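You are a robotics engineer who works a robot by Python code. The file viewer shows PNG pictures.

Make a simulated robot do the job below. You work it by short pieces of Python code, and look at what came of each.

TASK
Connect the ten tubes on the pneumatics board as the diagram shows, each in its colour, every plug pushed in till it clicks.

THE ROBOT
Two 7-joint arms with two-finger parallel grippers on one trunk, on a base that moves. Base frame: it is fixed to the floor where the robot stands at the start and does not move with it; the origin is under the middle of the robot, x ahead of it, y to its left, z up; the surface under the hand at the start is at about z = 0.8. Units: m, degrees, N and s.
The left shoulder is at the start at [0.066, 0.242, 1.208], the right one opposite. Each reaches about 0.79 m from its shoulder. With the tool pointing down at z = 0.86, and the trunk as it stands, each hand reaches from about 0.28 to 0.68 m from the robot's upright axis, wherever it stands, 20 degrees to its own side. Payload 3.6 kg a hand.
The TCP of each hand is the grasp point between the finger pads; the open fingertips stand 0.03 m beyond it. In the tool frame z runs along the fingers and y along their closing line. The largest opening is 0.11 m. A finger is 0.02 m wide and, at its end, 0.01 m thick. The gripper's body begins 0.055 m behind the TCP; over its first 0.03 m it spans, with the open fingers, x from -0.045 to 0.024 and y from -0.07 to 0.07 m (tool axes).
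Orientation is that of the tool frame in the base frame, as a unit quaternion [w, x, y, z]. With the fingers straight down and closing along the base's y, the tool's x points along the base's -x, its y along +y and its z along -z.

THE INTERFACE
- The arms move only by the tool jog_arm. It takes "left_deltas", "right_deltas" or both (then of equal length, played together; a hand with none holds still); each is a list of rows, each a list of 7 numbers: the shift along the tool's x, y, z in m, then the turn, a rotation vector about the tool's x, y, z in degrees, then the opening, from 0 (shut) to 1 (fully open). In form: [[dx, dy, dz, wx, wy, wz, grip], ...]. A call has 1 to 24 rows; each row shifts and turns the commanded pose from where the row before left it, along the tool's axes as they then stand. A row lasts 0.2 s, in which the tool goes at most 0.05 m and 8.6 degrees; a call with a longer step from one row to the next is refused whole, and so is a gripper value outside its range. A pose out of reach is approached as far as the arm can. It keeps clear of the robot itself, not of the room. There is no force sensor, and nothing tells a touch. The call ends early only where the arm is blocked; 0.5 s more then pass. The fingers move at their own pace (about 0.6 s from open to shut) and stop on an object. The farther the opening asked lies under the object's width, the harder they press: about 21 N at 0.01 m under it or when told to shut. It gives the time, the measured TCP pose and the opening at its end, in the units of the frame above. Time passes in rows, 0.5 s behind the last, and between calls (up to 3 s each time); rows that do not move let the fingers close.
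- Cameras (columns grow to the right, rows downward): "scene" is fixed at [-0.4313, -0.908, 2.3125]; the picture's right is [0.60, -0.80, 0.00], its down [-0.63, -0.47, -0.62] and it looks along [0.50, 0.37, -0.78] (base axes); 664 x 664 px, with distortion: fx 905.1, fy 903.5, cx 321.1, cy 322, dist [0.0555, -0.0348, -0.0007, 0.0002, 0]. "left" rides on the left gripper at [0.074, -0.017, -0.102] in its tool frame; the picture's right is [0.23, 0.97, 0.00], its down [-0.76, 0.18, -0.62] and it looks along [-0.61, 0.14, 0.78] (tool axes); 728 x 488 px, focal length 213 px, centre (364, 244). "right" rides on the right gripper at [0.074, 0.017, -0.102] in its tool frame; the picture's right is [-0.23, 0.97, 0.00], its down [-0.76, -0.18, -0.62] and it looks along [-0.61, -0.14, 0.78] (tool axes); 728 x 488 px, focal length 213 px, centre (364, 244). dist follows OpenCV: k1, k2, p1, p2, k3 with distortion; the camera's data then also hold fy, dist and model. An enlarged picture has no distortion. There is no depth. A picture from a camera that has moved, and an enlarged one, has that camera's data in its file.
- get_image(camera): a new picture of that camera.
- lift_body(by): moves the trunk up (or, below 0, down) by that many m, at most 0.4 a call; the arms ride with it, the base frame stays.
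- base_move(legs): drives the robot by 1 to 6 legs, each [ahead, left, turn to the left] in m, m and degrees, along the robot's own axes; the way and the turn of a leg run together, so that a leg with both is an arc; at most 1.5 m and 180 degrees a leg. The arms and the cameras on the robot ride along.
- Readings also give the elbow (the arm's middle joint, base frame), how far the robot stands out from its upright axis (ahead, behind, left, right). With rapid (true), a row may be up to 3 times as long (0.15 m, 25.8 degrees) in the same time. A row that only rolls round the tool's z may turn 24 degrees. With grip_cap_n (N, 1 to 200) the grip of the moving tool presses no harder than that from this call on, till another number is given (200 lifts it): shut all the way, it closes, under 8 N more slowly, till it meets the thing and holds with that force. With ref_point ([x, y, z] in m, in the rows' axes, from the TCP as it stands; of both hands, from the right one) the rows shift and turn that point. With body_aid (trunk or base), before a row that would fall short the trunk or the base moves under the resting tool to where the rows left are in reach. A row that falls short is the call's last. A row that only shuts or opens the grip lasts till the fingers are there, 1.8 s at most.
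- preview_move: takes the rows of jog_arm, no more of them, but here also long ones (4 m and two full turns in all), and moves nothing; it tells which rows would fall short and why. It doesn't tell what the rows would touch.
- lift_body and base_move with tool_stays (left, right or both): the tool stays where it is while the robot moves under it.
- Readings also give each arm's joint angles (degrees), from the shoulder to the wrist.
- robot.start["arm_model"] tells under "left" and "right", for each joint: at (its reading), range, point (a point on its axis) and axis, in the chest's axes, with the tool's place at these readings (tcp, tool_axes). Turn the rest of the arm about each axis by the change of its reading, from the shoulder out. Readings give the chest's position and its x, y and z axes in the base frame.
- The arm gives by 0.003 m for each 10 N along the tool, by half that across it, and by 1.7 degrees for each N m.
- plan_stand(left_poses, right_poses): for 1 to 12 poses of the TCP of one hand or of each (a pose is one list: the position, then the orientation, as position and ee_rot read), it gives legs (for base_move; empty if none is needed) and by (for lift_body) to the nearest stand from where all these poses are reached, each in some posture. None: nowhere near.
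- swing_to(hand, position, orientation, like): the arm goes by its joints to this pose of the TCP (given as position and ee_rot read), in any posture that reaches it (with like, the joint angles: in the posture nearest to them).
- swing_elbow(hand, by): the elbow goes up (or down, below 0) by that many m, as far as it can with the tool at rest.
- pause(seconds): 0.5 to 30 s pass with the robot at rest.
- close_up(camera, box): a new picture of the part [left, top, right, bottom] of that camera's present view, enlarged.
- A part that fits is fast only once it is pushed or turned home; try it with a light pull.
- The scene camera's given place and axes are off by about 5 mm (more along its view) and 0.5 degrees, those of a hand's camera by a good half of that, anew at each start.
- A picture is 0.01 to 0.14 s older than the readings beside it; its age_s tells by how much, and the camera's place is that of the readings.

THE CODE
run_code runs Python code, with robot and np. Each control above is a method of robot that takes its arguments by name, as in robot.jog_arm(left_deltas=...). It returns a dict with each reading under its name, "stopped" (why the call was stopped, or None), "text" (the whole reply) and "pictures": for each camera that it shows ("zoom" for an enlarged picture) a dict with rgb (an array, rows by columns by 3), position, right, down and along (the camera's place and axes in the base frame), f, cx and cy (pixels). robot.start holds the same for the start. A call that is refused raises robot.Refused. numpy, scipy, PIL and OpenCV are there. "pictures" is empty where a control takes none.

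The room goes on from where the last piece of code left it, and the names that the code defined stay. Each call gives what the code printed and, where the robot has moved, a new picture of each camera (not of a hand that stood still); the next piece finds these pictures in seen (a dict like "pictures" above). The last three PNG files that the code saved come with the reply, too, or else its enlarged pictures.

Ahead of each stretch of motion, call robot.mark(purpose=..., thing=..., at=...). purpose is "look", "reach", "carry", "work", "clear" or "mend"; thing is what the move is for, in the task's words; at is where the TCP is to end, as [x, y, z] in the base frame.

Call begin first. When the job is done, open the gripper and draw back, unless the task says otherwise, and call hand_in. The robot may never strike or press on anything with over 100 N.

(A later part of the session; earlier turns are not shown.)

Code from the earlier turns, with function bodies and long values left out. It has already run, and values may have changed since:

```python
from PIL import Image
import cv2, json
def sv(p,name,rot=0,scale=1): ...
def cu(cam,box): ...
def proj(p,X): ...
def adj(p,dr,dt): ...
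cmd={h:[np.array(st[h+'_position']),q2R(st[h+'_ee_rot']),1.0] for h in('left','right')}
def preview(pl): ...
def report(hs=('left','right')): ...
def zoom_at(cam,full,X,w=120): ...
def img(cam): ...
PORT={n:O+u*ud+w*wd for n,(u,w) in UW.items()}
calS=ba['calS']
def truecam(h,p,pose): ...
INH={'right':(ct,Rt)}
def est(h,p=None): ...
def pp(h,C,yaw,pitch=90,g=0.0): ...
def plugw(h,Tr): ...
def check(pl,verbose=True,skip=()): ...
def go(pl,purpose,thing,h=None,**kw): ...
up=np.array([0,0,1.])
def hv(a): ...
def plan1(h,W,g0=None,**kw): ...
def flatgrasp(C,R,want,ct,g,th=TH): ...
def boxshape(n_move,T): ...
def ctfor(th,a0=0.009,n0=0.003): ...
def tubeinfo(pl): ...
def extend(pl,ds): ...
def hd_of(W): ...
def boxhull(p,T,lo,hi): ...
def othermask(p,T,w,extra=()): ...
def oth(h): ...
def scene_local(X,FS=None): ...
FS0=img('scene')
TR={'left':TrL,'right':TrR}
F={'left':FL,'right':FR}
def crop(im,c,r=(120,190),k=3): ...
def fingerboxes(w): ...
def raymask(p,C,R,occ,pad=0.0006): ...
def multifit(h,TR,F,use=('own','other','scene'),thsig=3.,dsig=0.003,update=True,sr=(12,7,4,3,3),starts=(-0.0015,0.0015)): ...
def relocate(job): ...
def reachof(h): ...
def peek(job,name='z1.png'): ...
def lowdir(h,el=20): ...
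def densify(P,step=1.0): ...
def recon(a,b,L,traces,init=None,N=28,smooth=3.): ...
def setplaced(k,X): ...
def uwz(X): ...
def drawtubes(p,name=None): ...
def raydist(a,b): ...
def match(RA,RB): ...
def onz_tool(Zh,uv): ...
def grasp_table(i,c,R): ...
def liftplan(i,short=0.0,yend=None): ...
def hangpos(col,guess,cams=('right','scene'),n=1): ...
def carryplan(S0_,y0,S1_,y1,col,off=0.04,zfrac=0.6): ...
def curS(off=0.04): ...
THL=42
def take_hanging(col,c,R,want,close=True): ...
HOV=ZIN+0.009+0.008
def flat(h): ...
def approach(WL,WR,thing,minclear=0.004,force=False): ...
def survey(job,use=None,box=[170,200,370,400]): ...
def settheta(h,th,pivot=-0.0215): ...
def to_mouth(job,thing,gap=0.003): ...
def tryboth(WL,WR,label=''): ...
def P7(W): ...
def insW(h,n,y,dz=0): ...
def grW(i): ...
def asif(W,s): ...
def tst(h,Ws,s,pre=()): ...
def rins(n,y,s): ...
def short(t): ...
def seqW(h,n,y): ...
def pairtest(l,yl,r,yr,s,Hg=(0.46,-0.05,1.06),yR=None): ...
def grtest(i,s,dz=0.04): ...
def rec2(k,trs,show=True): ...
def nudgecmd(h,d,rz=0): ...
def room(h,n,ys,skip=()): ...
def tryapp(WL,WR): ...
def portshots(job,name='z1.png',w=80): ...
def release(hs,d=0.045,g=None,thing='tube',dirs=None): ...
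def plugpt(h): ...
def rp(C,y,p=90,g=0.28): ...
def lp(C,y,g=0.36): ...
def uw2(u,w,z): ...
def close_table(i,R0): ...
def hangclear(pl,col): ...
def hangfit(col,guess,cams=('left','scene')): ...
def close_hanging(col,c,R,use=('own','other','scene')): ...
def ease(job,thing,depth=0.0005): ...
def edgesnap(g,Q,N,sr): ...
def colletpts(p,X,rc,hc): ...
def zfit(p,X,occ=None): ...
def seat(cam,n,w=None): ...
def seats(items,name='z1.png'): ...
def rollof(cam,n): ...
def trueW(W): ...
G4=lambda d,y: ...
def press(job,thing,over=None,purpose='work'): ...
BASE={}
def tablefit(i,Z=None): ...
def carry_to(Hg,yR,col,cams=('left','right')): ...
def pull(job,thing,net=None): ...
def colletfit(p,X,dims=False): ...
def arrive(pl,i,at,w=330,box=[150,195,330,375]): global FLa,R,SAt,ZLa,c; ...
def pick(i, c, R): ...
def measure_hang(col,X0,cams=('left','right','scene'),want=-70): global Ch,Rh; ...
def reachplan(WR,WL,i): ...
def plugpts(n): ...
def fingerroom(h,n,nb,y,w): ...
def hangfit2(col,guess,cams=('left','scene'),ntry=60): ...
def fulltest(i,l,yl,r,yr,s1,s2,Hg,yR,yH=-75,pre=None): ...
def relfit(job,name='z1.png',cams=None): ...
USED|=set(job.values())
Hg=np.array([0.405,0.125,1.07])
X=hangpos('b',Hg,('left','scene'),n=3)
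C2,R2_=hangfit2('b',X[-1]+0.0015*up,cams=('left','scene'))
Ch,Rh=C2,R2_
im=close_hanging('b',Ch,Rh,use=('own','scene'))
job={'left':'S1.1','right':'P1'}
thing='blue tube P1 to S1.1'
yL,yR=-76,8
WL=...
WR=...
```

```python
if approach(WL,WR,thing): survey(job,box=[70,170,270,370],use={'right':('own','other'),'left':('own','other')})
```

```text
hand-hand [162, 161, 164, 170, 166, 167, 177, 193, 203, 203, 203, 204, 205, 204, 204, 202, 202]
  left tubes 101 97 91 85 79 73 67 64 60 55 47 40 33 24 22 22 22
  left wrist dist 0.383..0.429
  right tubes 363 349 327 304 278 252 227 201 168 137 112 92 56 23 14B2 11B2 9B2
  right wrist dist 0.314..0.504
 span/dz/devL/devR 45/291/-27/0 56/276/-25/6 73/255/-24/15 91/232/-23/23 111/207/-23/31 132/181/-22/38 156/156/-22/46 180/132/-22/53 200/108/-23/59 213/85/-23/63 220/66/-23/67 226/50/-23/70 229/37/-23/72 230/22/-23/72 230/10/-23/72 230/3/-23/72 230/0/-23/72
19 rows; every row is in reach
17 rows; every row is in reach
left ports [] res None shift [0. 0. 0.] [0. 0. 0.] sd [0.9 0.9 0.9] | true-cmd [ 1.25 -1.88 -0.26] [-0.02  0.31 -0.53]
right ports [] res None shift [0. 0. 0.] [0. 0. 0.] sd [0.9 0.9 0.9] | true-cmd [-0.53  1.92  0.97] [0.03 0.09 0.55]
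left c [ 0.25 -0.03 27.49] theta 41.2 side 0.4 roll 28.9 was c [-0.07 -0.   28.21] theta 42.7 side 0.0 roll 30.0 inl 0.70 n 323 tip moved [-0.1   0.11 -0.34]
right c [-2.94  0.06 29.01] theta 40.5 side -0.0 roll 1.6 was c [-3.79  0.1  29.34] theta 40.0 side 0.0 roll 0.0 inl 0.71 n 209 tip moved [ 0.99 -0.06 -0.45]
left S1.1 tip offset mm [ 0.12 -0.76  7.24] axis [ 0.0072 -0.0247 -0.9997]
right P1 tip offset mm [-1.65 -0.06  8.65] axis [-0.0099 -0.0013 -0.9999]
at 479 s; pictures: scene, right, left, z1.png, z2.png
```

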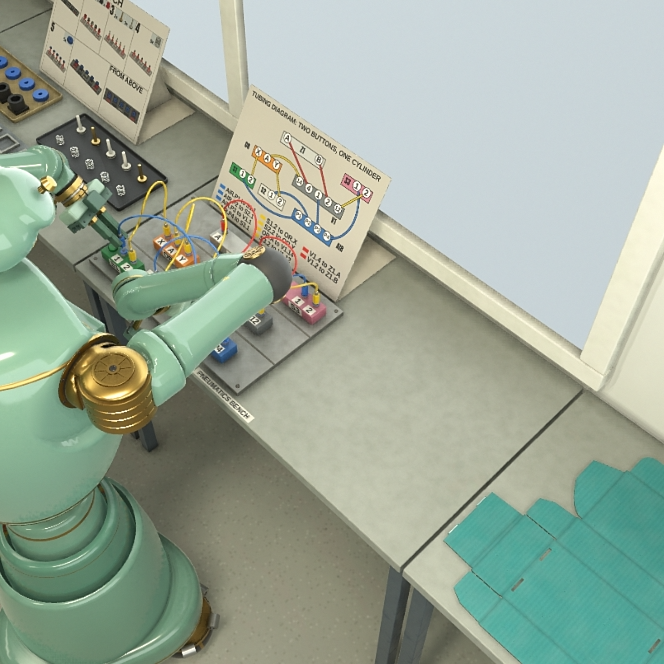

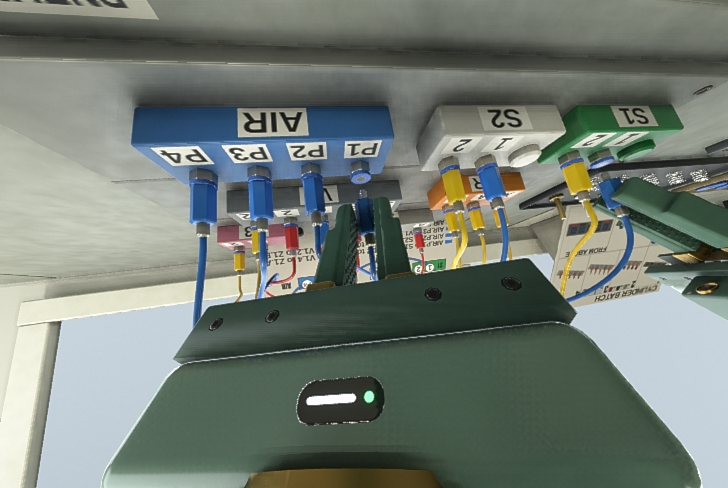

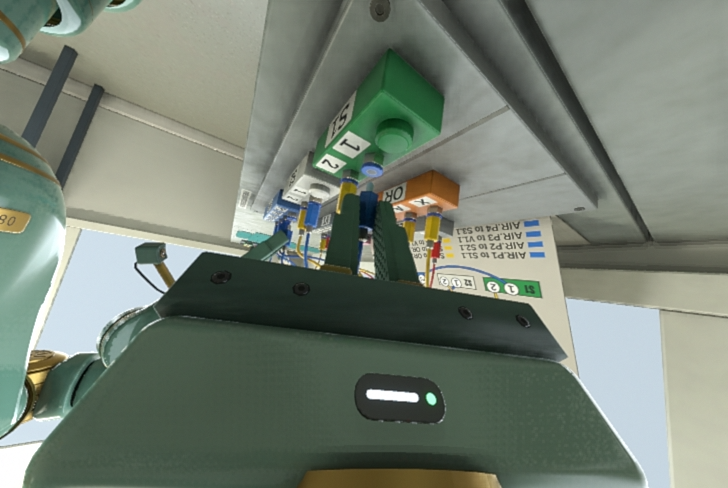

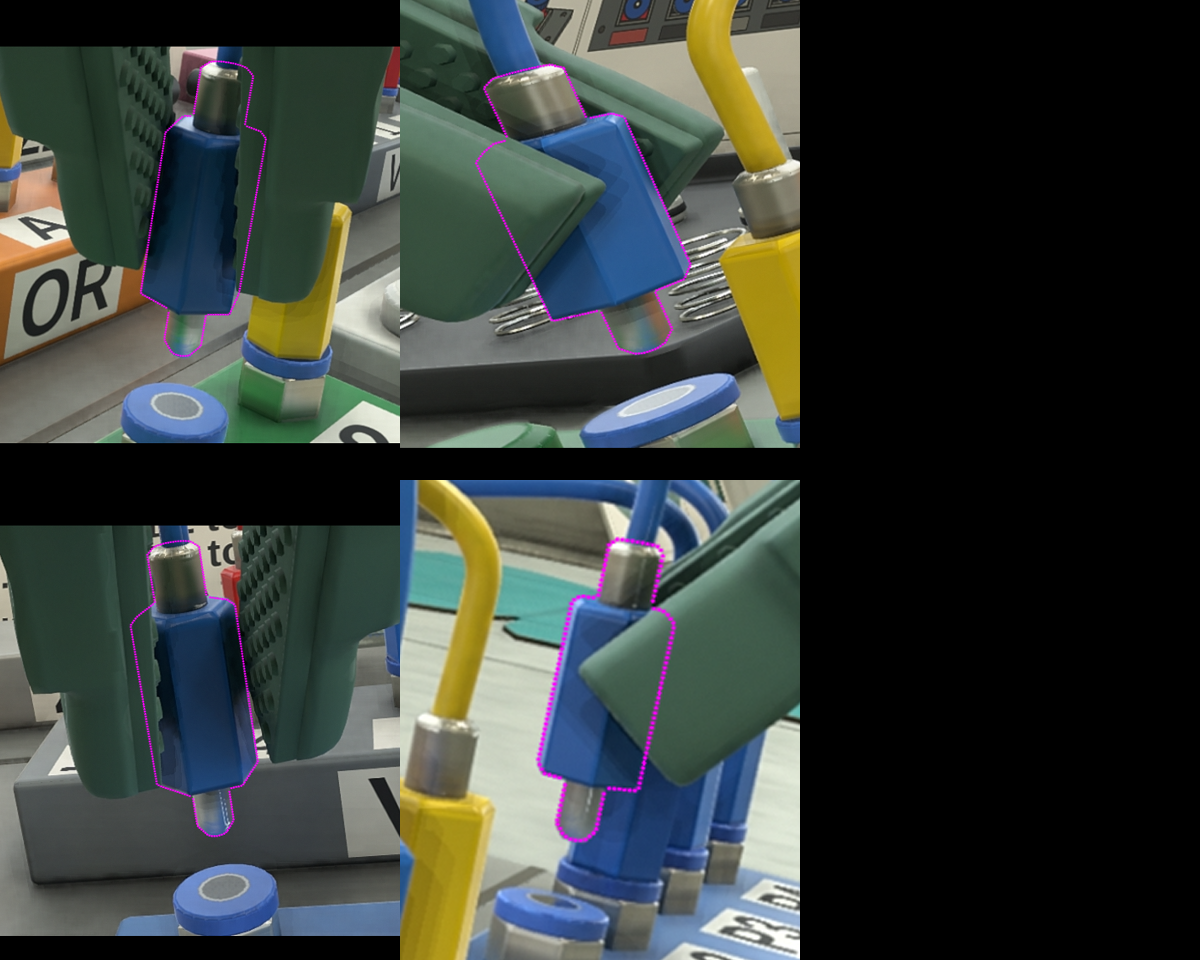

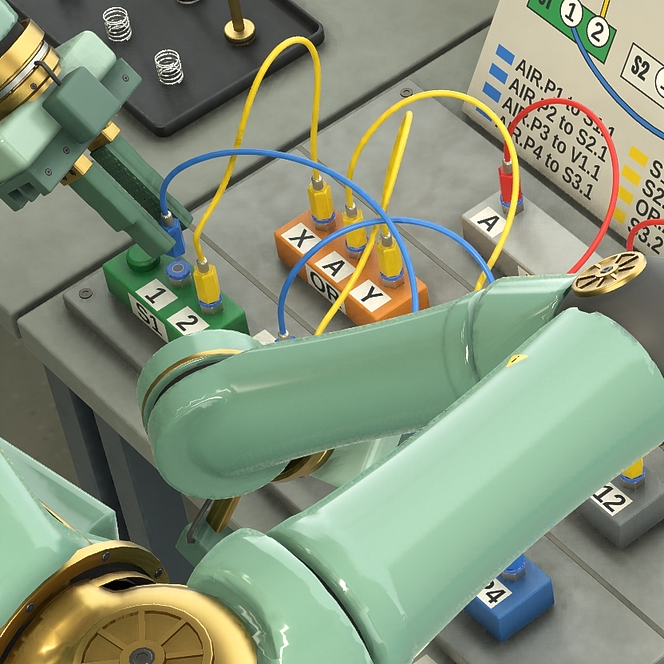

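```python
CM={'left':('left','right','scene')}
relfit(job,cams=CM)
```

```text
left S1.1 tip offset mm [ 1.01 -0.86  8.33] changed [ 0.89 -0.1   1.09] inl 0.69 collets [1.0, 0.86, 1.0]
right P1 tip offset mm [-0.71 -0.25  9.89] changed [ 0.94 -0.19  1.24] inl 0.71 collets [0.89, 0.94]
at 479 s; pictures: z1.png
```

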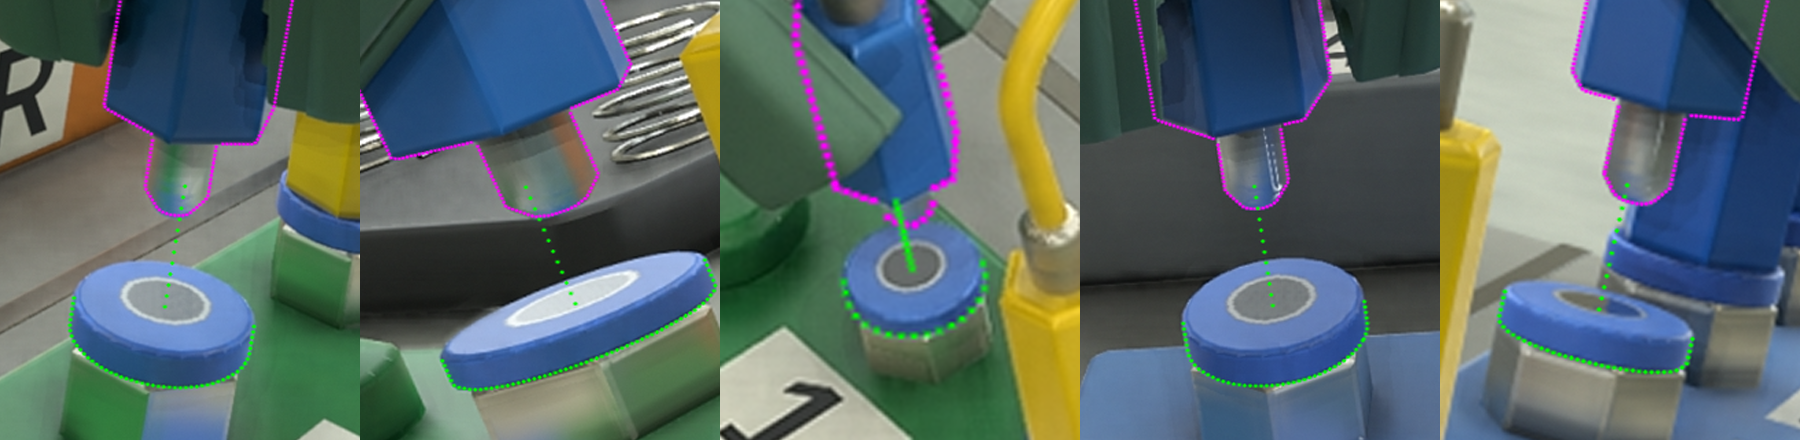

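```python
to_mouth(job,thing,gap=0.003); relocate({}); relfit(job,cams=CM)
```

```text
3 rows; every row is in reach
left ports [] res None shift [0. 0. 0.] [0. 0. 0.] sd [0.9 0.9 0.9] | true-cmd [ 1.27 -1.67  0.33] [-0.02  0.17 -0.62]
right ports [] res None shift [0. 0. 0.] [0. 0. 0.] sd [0.9 0.9 0.9] | true-cmd [0.75 2.36 0.56] [-0.28 -0.04  0.6 ]
left S1.1 tip offset mm [0.6  0.73 2.5 ] changed [ 1.39  0.43 -0.01] inl 0.70 collets [0.98, 0.7, 1.0]
right P1 tip offset mm [ 1.02 -0.1   2.33] changed [ 0.6  -0.52  0.95] inl 0.70 collets [0.88, 0.94]
at 480 s; pictures: scene, right, left, z1.png
```

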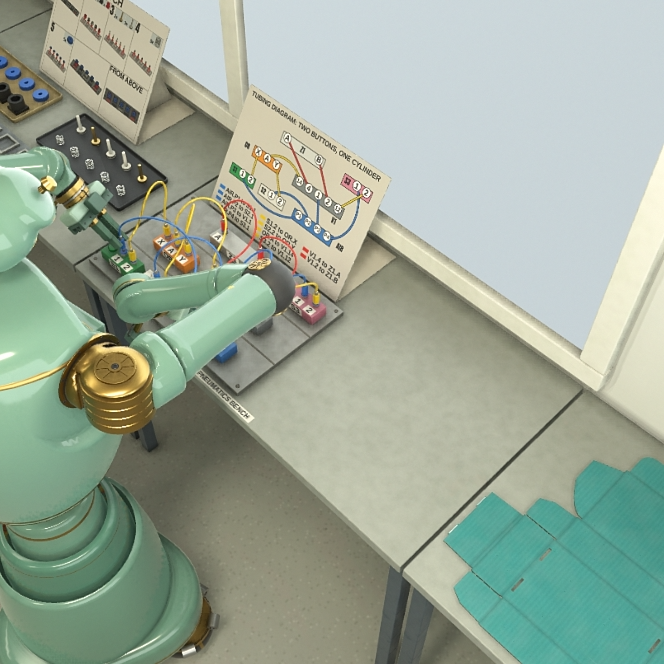

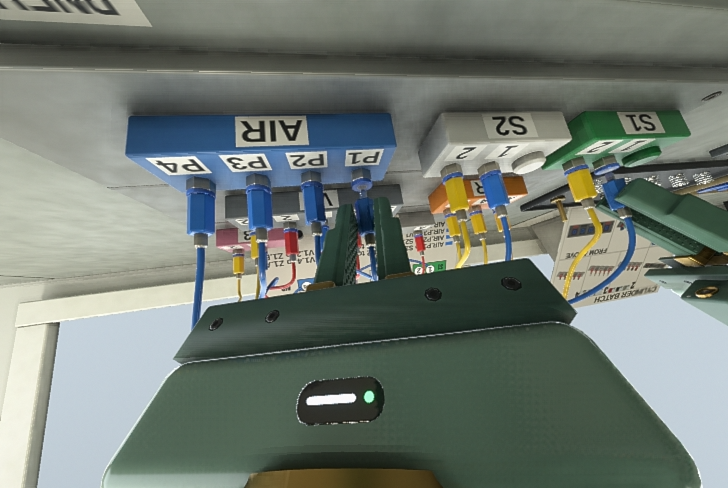

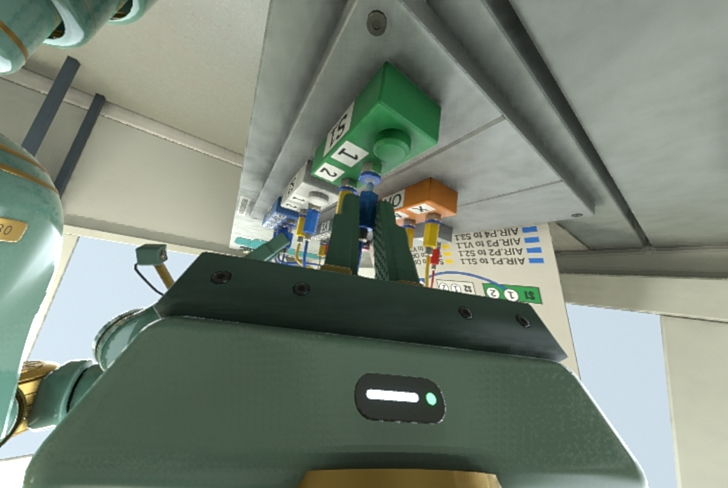

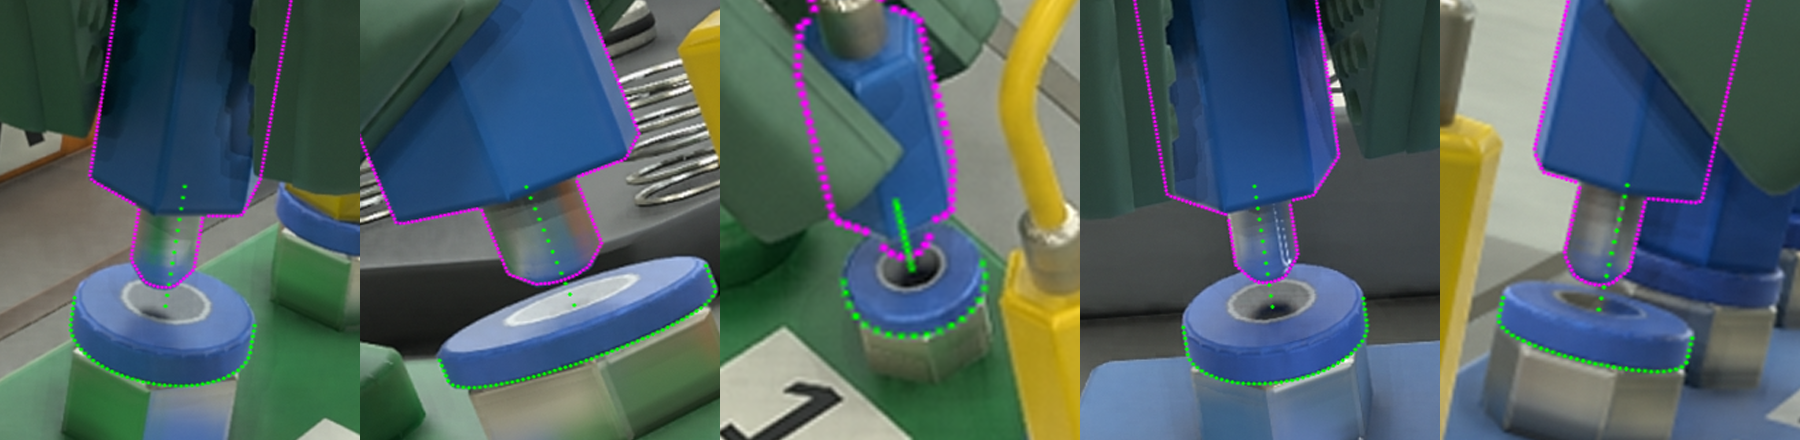

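```python
for h in job: TR[h]=(TR[h][0]-0.0005*up,TR[h][1])
report()
press(job,thing); print(BASE); relocate(job); report()
seats([('left','S1.1'),('right','S1.1'),('right','P1'),('left','P1')])
```

```text
left P [0.4111 0.2457 0.8959] meas-cmd mm [ 1.39 -1.35 -0.21] rot [-0.02  0.2  -0.65] w 0.012 q [ 54  62 -64 100 119 -61 -39]
right P [ 0.357  -0.0002  0.8936] meas-cmd mm [ 0.22  1.97 -0.43] rot [-0.34 -0.06  0.56] w 0.0134 q [  92   10 -120  118   60  -98  147]
left reach 0.41 over 7.5
right reach 0.42 over 7.7
7 rows; every row is in reach
{'right': np.float64(0.0010157414631649653), 'left': np.float64(-0.0001801233105418465)}
left ports [] res None shift [0. 0. 0.] [0. 0. 0.] sd [0.9 0.9 0.9] | true-cmd [ 0.6  -0.27  7.22] [-0.27 -0.37 -0.62]
right ports [] res None shift [0. 0. 0.] [0. 0. 0.] sd [0.9 0.9 0.9] | true-cmd [-0.84  2.62  6.22] [ 0.05 -1.39  0.4 ]
left S1.1 tip offset mm [-1.42 -0.18 -8.98]
right P1 tip offset mm [ -0.21   1.08 -10.94]
left P [0.4097 0.2457 0.8843] meas-cmd mm [0.35 0.35 6.69] rot [-0.22 -0.3  -0.74] w 0.012 q [ 52  61 -64  98 118 -60 -42]
right P [0.3565 0.0003 0.8818] meas-cmd mm [-0.25  2.23  6.27] rot [ 0.09 -1.38  0.31] w 0.0141 q [  90   10 -121  117   57  -98  148]
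left S1.1 gap -0.62 mm inl collet 0.91 plug 0.24
right S1.1 gap -0.19 mm inl collet 0.81 plug 0.49
right P1 gap -0.38 mm inl collet 0.80 plug 0.23
left P1 gap 0.00 mm inl collet 0.85 plug 0.74
at 482 s; pictures: scene, right, left, z1.png
```

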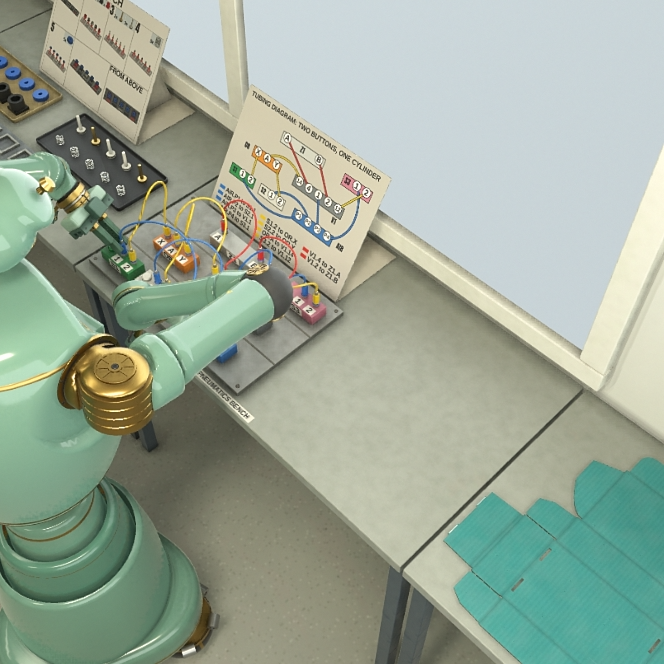

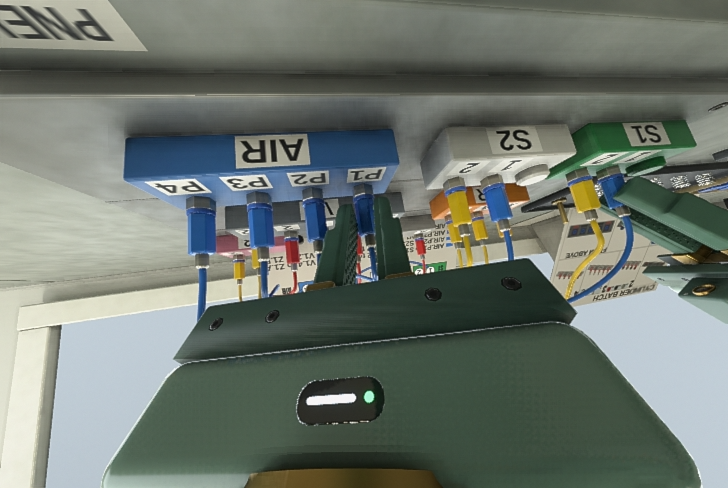

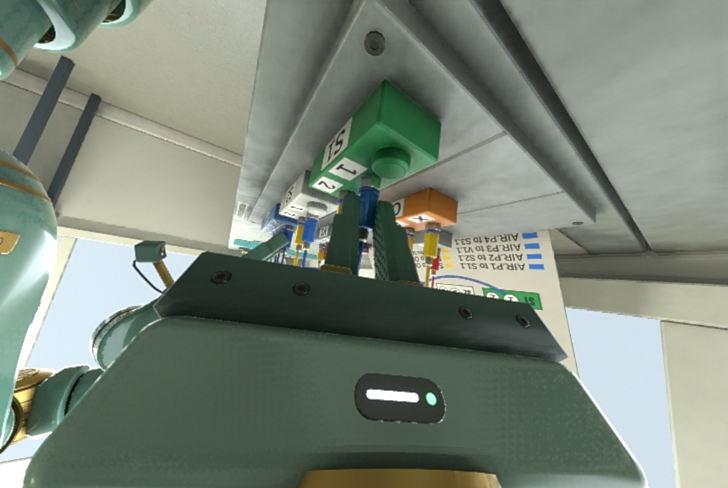

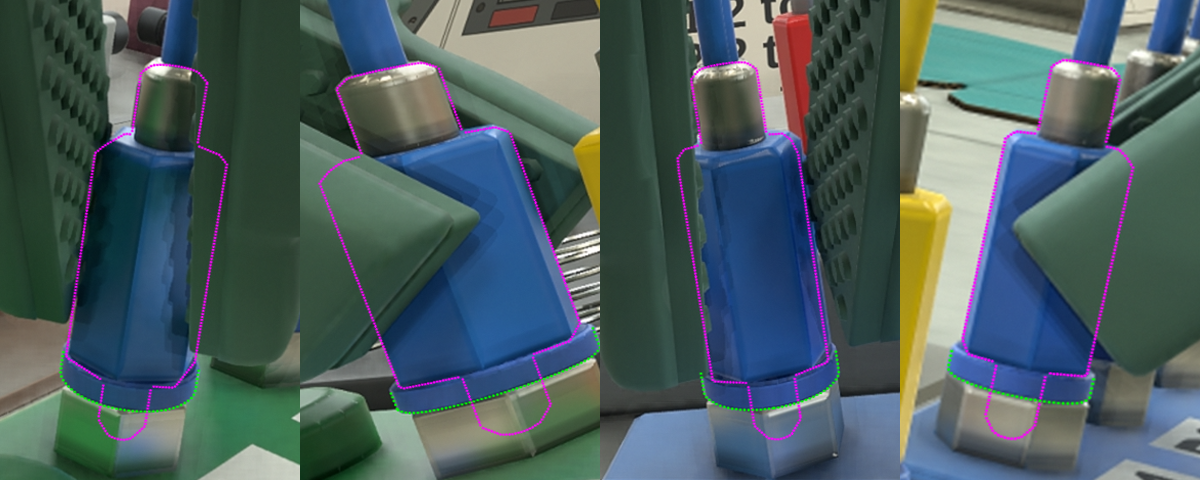

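```python
BASE['left']=0.0005; BASE['right']=0.0001
pull(job,thing); relocate(job); report()
seats([('left','S1.1'),('right','S1.1'),('right','P1'),('left','P1')]); SA=cu('scene',[70,170,270,370]); SAt=adj(SA,*calS); sv(SA,'z2.png')
Z=cu('left',[200,170,360,280]); Image.fromarray(Z['rgb'][::-1,::-1]).save('z3.png')
```

```text
left gave 6.7, rising 8.5
right gave 6.1, rising 8.0
3 rows; every row is in reach
left ports [] res None shift [0. 0. 0.] [0. 0. 0.] sd [0.9 0.9 0.9] | true-cmd [ 1.08 -2.17 -1.59] [ 0.04  0.12 -0.57]
right ports [] res None shift [0. 0. 0.] [0. 0. 0.] sd [0.9 0.9 0.9] | true-cmd [ 0.29  2.87 -1.23] [-0.2  -0.23  0.52]
left S1.1 tip offset mm [-1.53 -0.87 -9.37]
right P1 tip offset mm [ -0.91   1.06 -10.83]
left P [0.4101 0.2455 0.8844] meas-cmd mm [ 0.99 -0.82 -1.76] rot [ 0.06  0.13 -0.62] w 0.012 q [ 52  61 -64  99 118 -60 -40]
right P [0.3559 0.0004 0.8819] meas-cmd mm [ 0.14  2.47 -1.64] rot [-0.19 -0.16  0.48] w 0.0139 q [  90   10 -120  117   58  -97  147]
left S1.1 gap -0.07 mm inl collet 0.91 plug 0.55
right S1.1 gap -0.15 mm inl collet 0.69 plug 0.48
right P1 gap -0.17 mm inl collet 0.75 plug 0.30
left P1 gap -0.09 mm inl collet 0.89 plug 0.41
at 483 s; pictures: scene, z1.png, z2.png, z3.png
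```

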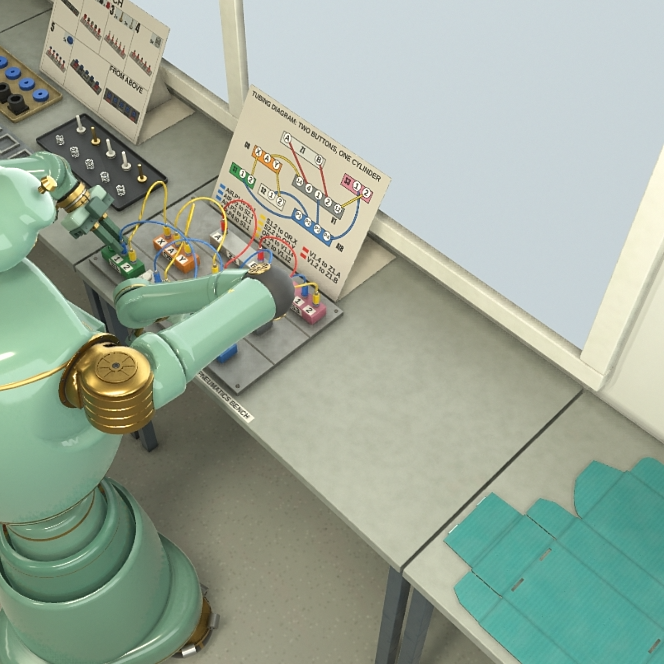

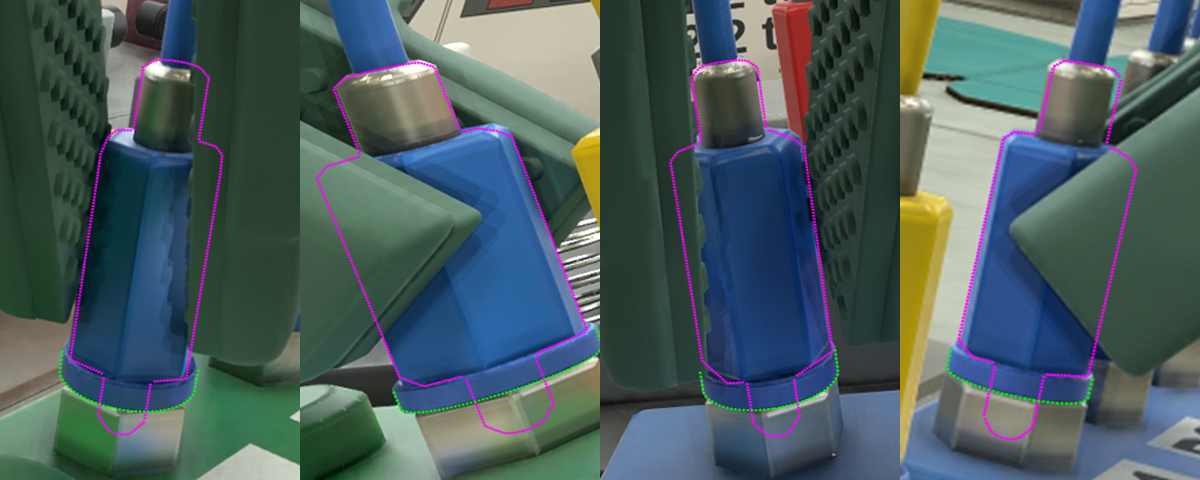

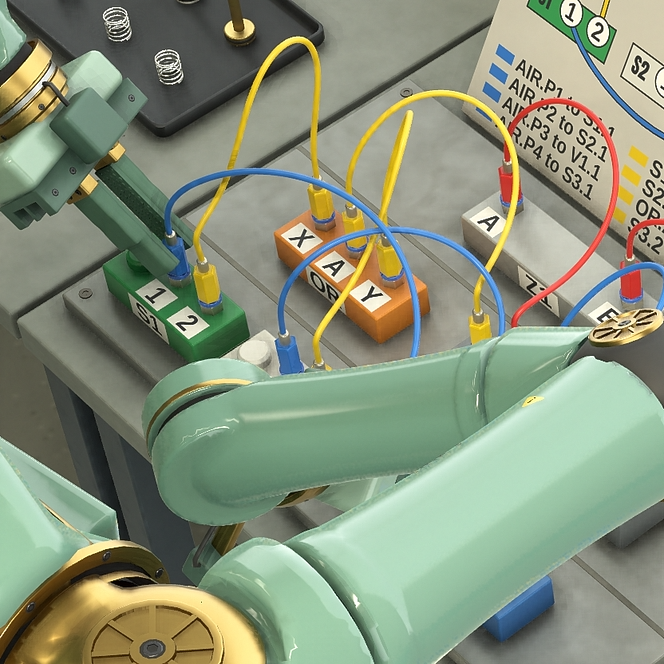

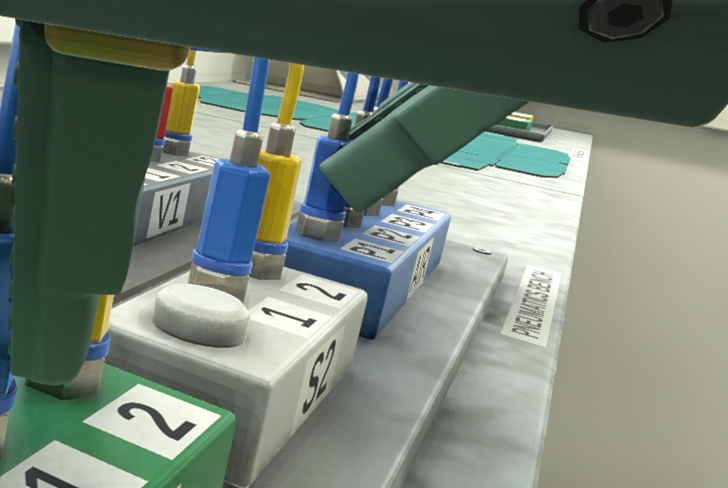

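```python
USED|=set(job.values())
release(['left','right'],g={'right':0.18,'left':0.205},thing=thing); relocate({})
seats([('left','S1.1'),('right','S1.1'),('right','P1'),('right','P2'),('right','P3'),('right','P4'),('right','S2.2'),('right','S2.1'),('right','S1.2'),('left','X')]); SA=cu('scene',[70,170,270,370]); SAt=adj(SA,*calS); sv(SA,'z2.png')
```

```text
4 rows; every row is in reach
left ports [] res None shift [0. 0. 0.] [0. 0. 0.] sd [0.9 0.9 0.9] | true-cmd [ 0.41 -2.16  1.32] [ 0.07 -0.   -0.56]
right ports [] res None shift [0. 0. 0.] [0. 0. 0.] sd [0.9 0.9 0.9] | true-cmd [ 2.35  2.01 -0.57] [-0.32  0.18  0.62]
left S1.1 gap 0.12 mm inl collet 0.98 plug 0.87
right S1.1 gap 0.10 mm inl collet 0.85 plug 0.61
right P1 gap 0.26 mm inl collet 0.93 plug 0.60
right P2 gap 0.20 mm inl collet 0.91 plug 1.00
right P3 gap 0.55 mm inl collet 0.97 plug 0.40
right P4 gap 0.31 mm inl collet 0.97 plug 0.86
right S2.2 gap 0.46 mm inl collet 0.80 plug 0.33
right S2.1 gap 0.19 mm inl collet 0.90 plug 0.28
right S1.2 gap 1.25 mm inl collet 0.96 plug 0.46
left X gap 0.06 mm inl collet 0.92 plug 0.28
at 485 s; pictures: scene, right, left, z1.png, z2.png
```

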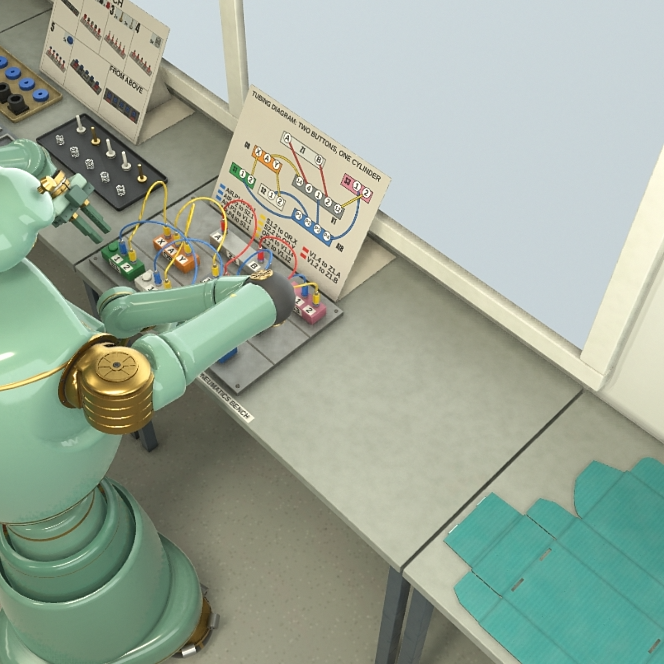

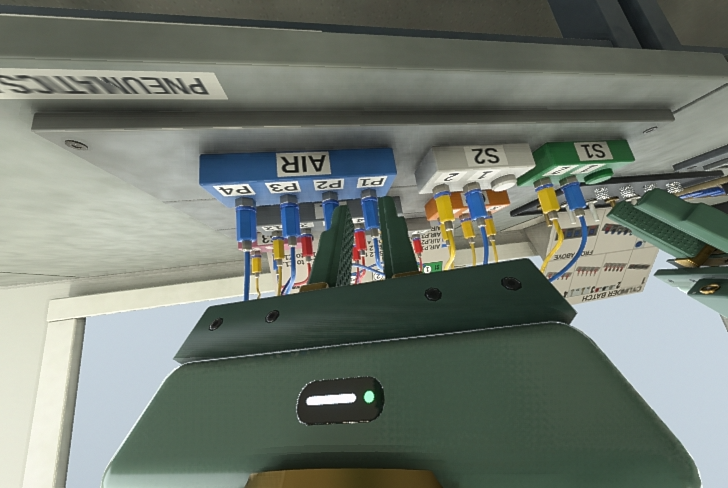

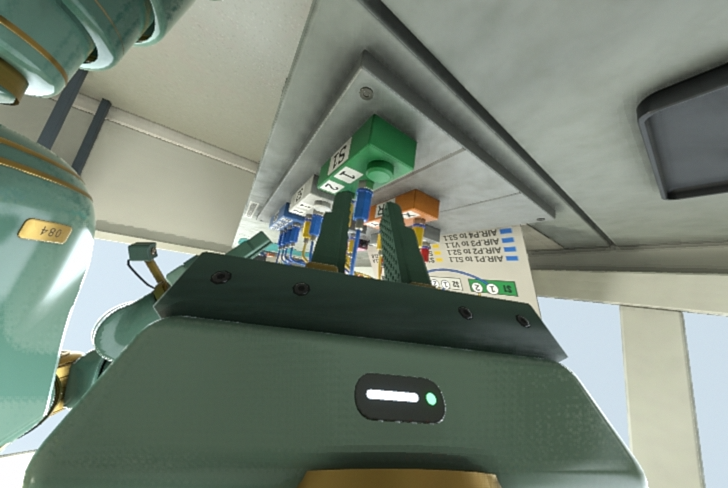

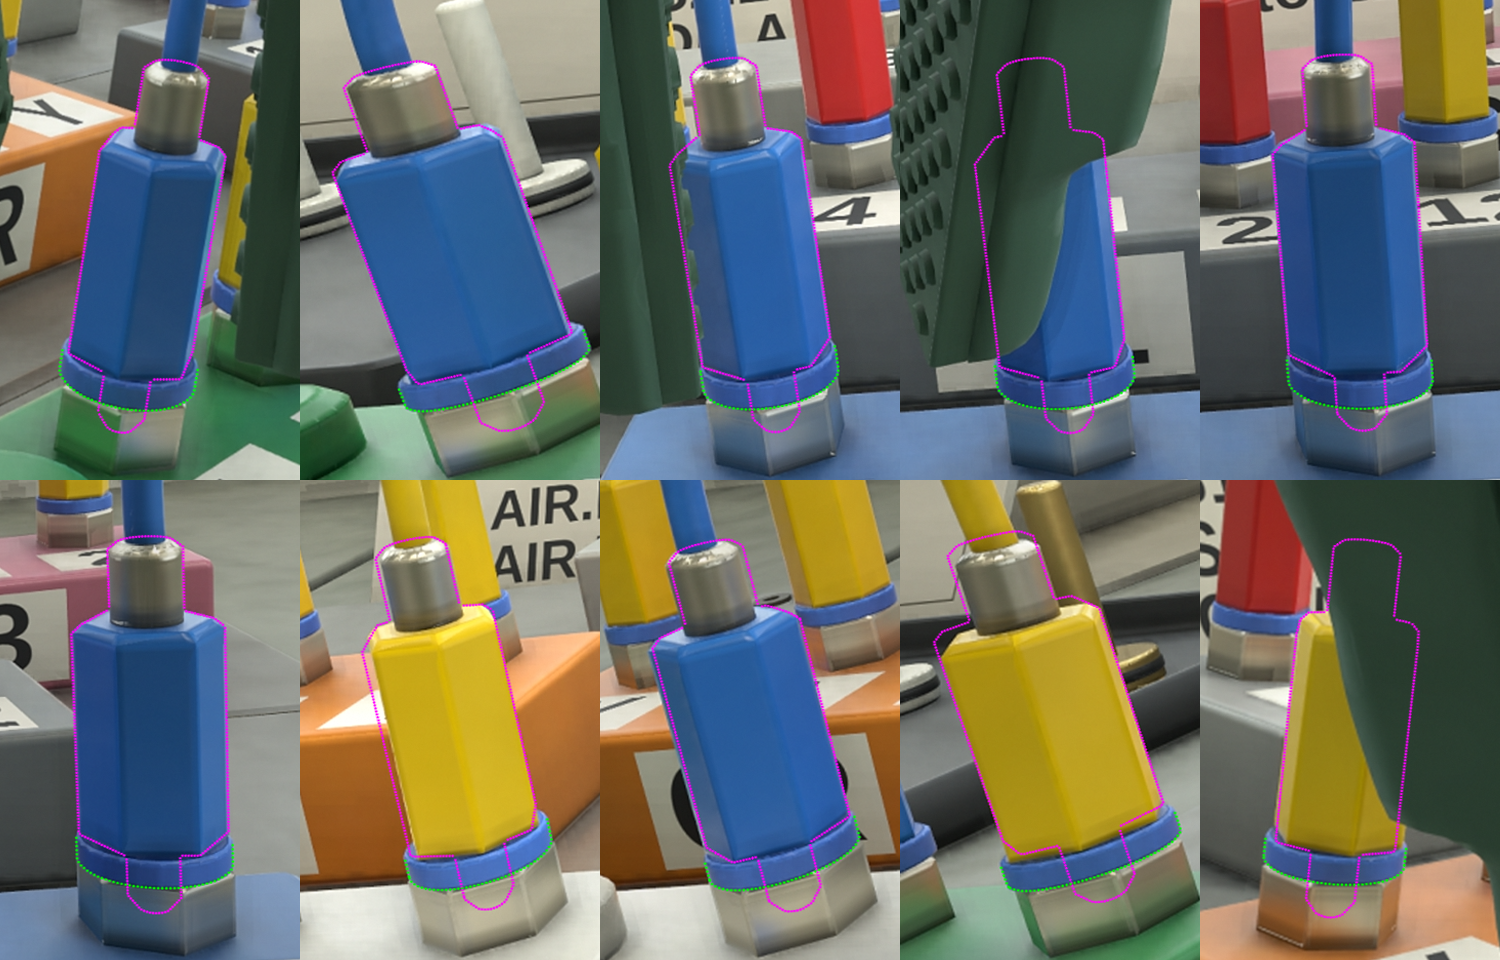

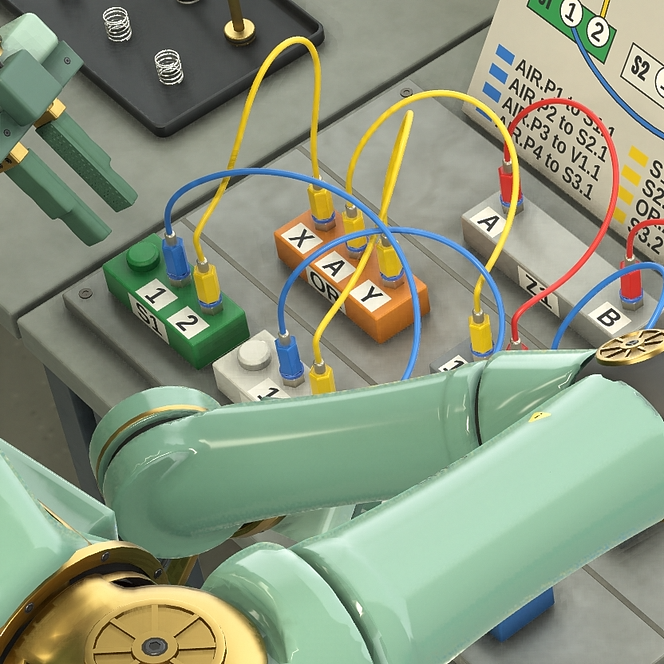

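```python
X0=np.array([PORT['S1.1']+0.034*up,PORT['S1.1']+[0.003,0,0.07],PORT['S1.1']+[0.02,-0.04,0.11],[0.435,0.11,0.975],PORT['P1']+[0.04,0.035,0.095],PORT['P1']+[0.008,0.003,0.062],PORT['P1']+0.034*up]); setplaced('B1',X0)
print(plugpt('right'),plugpt('left'))
WR=[rp([0.322,-0.08,0.895],12,86,0.2),rp([0.315,-0.19,0.93],26,84,0.5),rp([0.325,-0.30,0.99],48,86,1.0)]
WL=[lp([0.392,0.32,0.93],-74,0.45),lp([0.375,0.37,1.0],-68,1.0)]
pr=plan1('right',WR); pl={'right':pr,'left':plan1('left',WL,n=len(pr))}; o=check(pl); preview(pl); print([round(p[2],2) for p in pr])
```

```text
[ 0.3353 -0.0029  0.8806] [0.4034 0.2714 0.8822]
 hand-hand [271, 326, 382, 439, 497, 554, 604, 638, 649]
  left tubes 38 54 70 86 102 120 138 152 156
  left wrist dist 0.410..0.430
  right tubes 30 31 31 46 70 101 135 161 170
  right wrist dist 0.222..0.316
9 rows; right hand would fall short: row 4, 5, 6, 7, 8, 9 (row 4: joint 4 at its end (1 is at the shoulder); short by 0.028 m and 3.0 degrees; another posture of the arm reaches the last pose; with body_aid the robot looks for a place from which the rows are in reach)
[0.18, 0.2, 0.27, 0.38, 0.49, 0.67, 0.84, 0.96, 1.0]
at 485 s; pictures: scene
```

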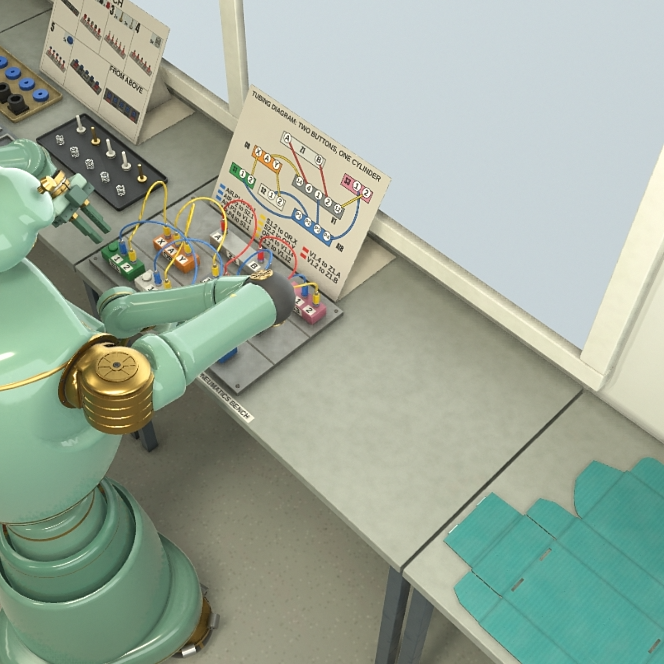

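```python
cands=[[rp([0.324,-0.08,0.89],14,80,0.2),rp([0.325,-0.19,0.90],34,76,0.5),rp([0.36,-0.31,0.95],62,80,1.0)],
       [rp([0.324,-0.08,0.89],14,78,0.2),rp([0.325,-0.19,0.90],32,70,0.5),rp([0.35,-0.31,0.96],58,74,1.0)]]
for WR in cands:
    pr=plan1('right',WR); pl={'right':pr,'left':plan1('left',WL,n=len(pr))}; o=check(pl); preview(pl)
```

```text
hand-hand [269, 320, 372, 425, 477, 531, 582, 625, 654, 663]
  left tubes 37 51 65 79 94 109 124 140 152 156
  left wrist dist 0.410..0.431
  right tubes 30 30 27 42 64 92 120 148 159 161
  right wrist dist 0.261..0.356
10 rows; every row is in reach
 hand-hand [267, 313, 363, 413, 463, 518, 570, 619, 652, 662]
  left tubes 37 51 65 79 94 109 124 140 152 156
  left wrist dist 0.410..0.431
  right tubes 29 28 25 39 59 88 117 146 164 167
  right wrist dist 0.272..0.337
10 rows; every row is in reach
at 485 s; pictures: scene
```

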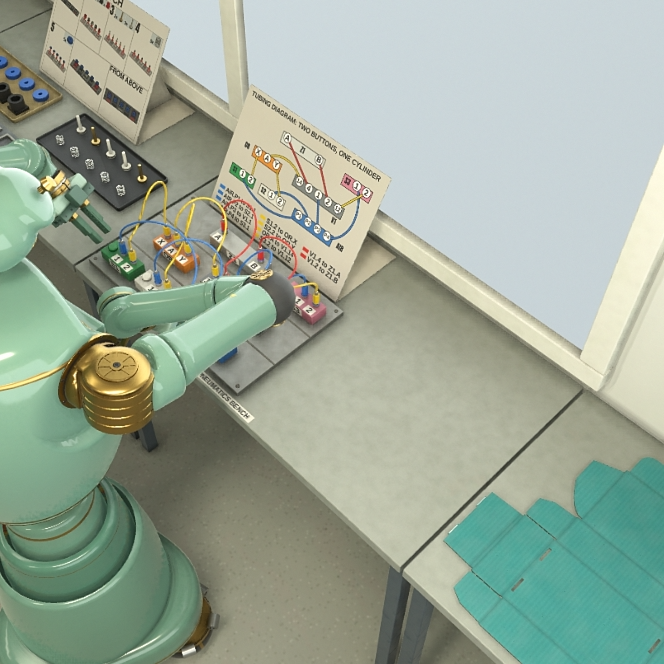

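```python
WR=[rp([0.324,-0.08,0.89],14,77,0.2),rp([0.326,-0.19,0.90],33,70,0.5),rp([0.37,-0.32,0.97],64,79,1.0)]
pr=plan1('right',WR); pl={'right':pr,'left':plan1('left',WL,n=len(pr))}; o=check(pl)
assert min(x[4] for x in o)>0.268 and min(x[2][0] for x in o)>0.02
go(pl,'clear','pneumatics board'); relocate({})
SA=cu('scene',[90,150,350,410]); SAt=adj(SA,*calS); sv(SA,'z1.png')
```

```text
hand-hand [266, 307, 355, 405, 453, 505, 555, 602, 641, 665, 672]
  left tubes 37 49 62 74 87 100 114 128 142 153 156
  left wrist dist 0.410..0.431
  right tubes 29 27 24 37 55 83 110 137 155 161 164
  right wrist dist 0.273..0.369
11 rows; every row is in reach
t 487.3 rows 11
right P [ 0.3638 -0.3385  0.9899] meas-cmd mm [ 1.48 -0.76 -2.41] rot [0.23 0.28 0.25] w 0.11 q [ 113   83 -117  114  124  -65  -23]
left P [0.3729 0.3835 1.0174] meas-cmd mm [ 4.56 -2.   -1.79] rot [-0.07 -0.09 -0.58] w 0.1075 q [ 53  87 -54 104 143 -70 -45]
left ports [] res None shift [0. 0. 0.] [0. 0. 0.] sd [0.9 0.9 0.9] | true-cmd [ 3.85 -2.64 -1.1 ] [-0.08 -0.08 -0.53]
right ports [] res None shift [0. 0. 0.] [0. 0. 0.] sd [0.9 0.9 0.9] | true-cmd [ 1.7  -0.02 -1.6 ] [0.2  0.2  0.32]
at 487 s; pictures: scene, right, left, z1.png
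```

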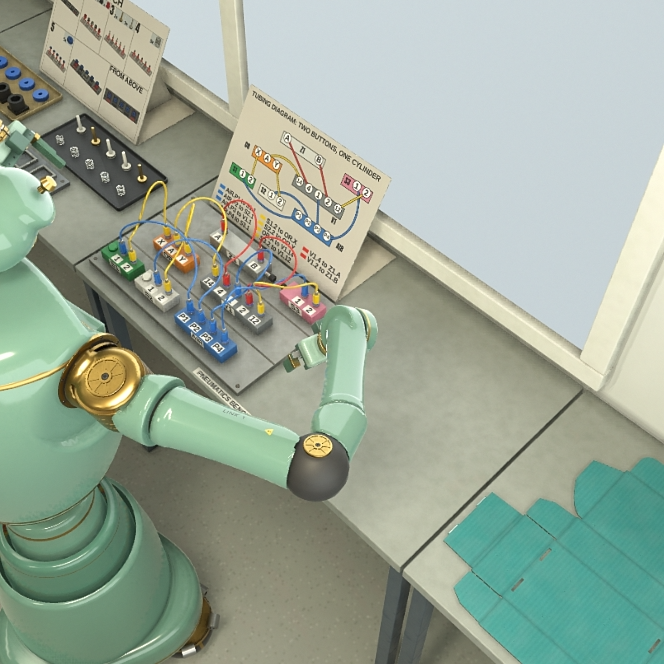

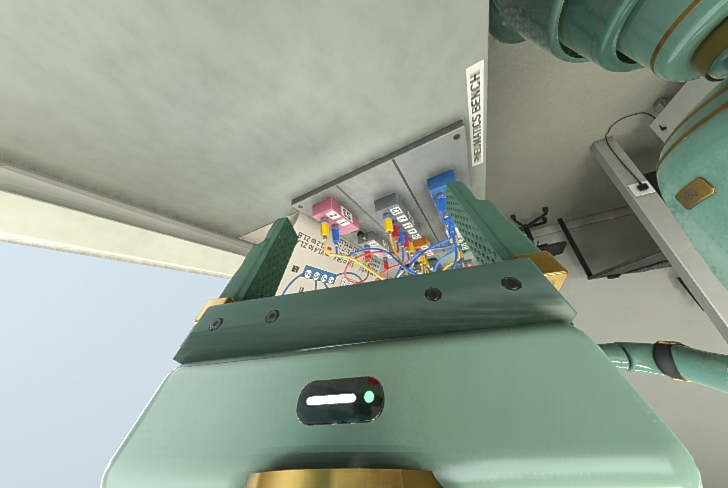

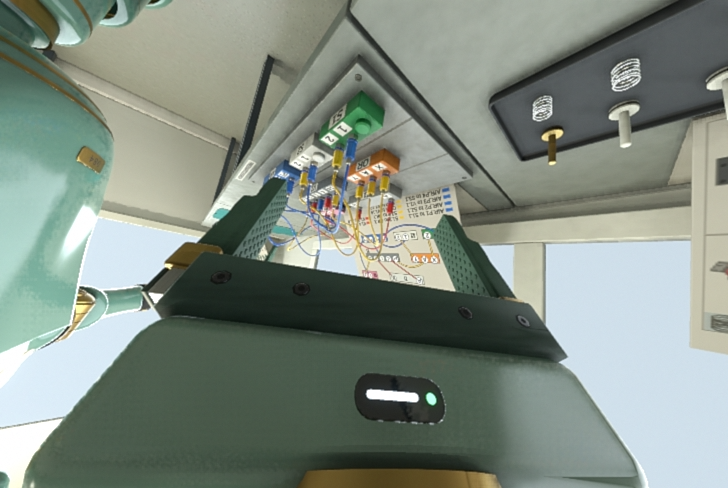

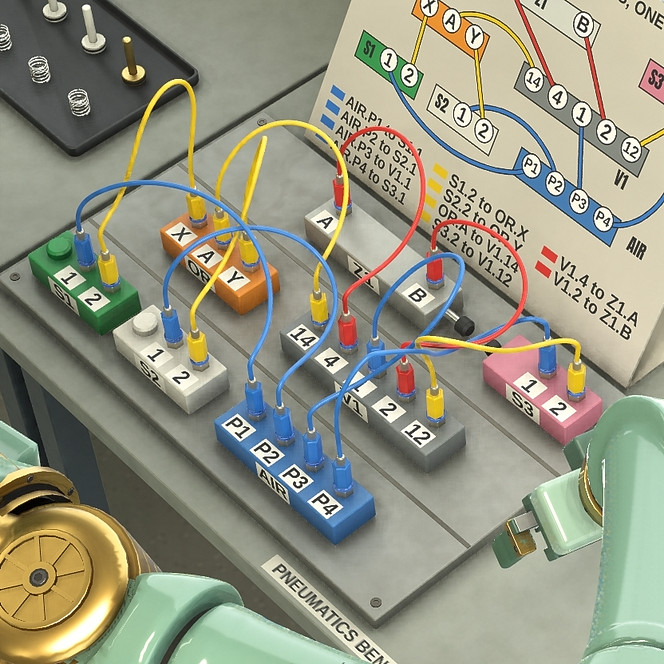

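```python
def tile(cam,n):
    X=PORT[n]
    if cam=='scene': p=adj(zoom_at('scene',adj(FS0,*calS),X+0.016*up,110),*calS)
    else:
        Ft=truecam(cam,F[cam],TR[cam]); p=truecam(cam,zoom_at(cam,Ft,X+0.016*up,110),TR[cam])
    uv=proj(p,X+0.010*up); s=p['f']*0.06/((X-p['position'])@p['along']); k=300/s
    im=cv2.warpAffine(np.ascontiguousarray(p['rgb']),np.array([[k,0,100-uv[0]*k],[0,k,150-uv[1]*k]]),(200,300),flags=cv2.INTER_CUBIC)
    if cam!='scene': im=np.ascontiguousarray(im[::-1,::-1])
    cv2.putText(im,n,(4,18),0,0.6,(255,0,255),2); return im
def sheet_(cam,ns,name,k=7):
    T=[tile(cam,n) for n in ns]
    while len(T)%k: T.append(np.zeros_like(T[0]))
    Image.fromarray(np.vstack([np.hstack(T[j:j+k]) for j in range(0,len(T),k)])).save(name)
sheet_('scene',list(PORT),'z1.png')
sheet_('left',['S1.1','S1.2','S2.1','S2.2','X','ORA','Y','ZA','V14','V4','V1','P1','ZB','V2'],'z2.png')
sheet_('right',['S3.1','S3.2','V12','V2','V1','V4','V14','ZB','ZA','P4','P3','Y','ORA','P2'],'z3.png')
```

```text
at 487 s; pictures: z1.png, z2.png, z3.png
```

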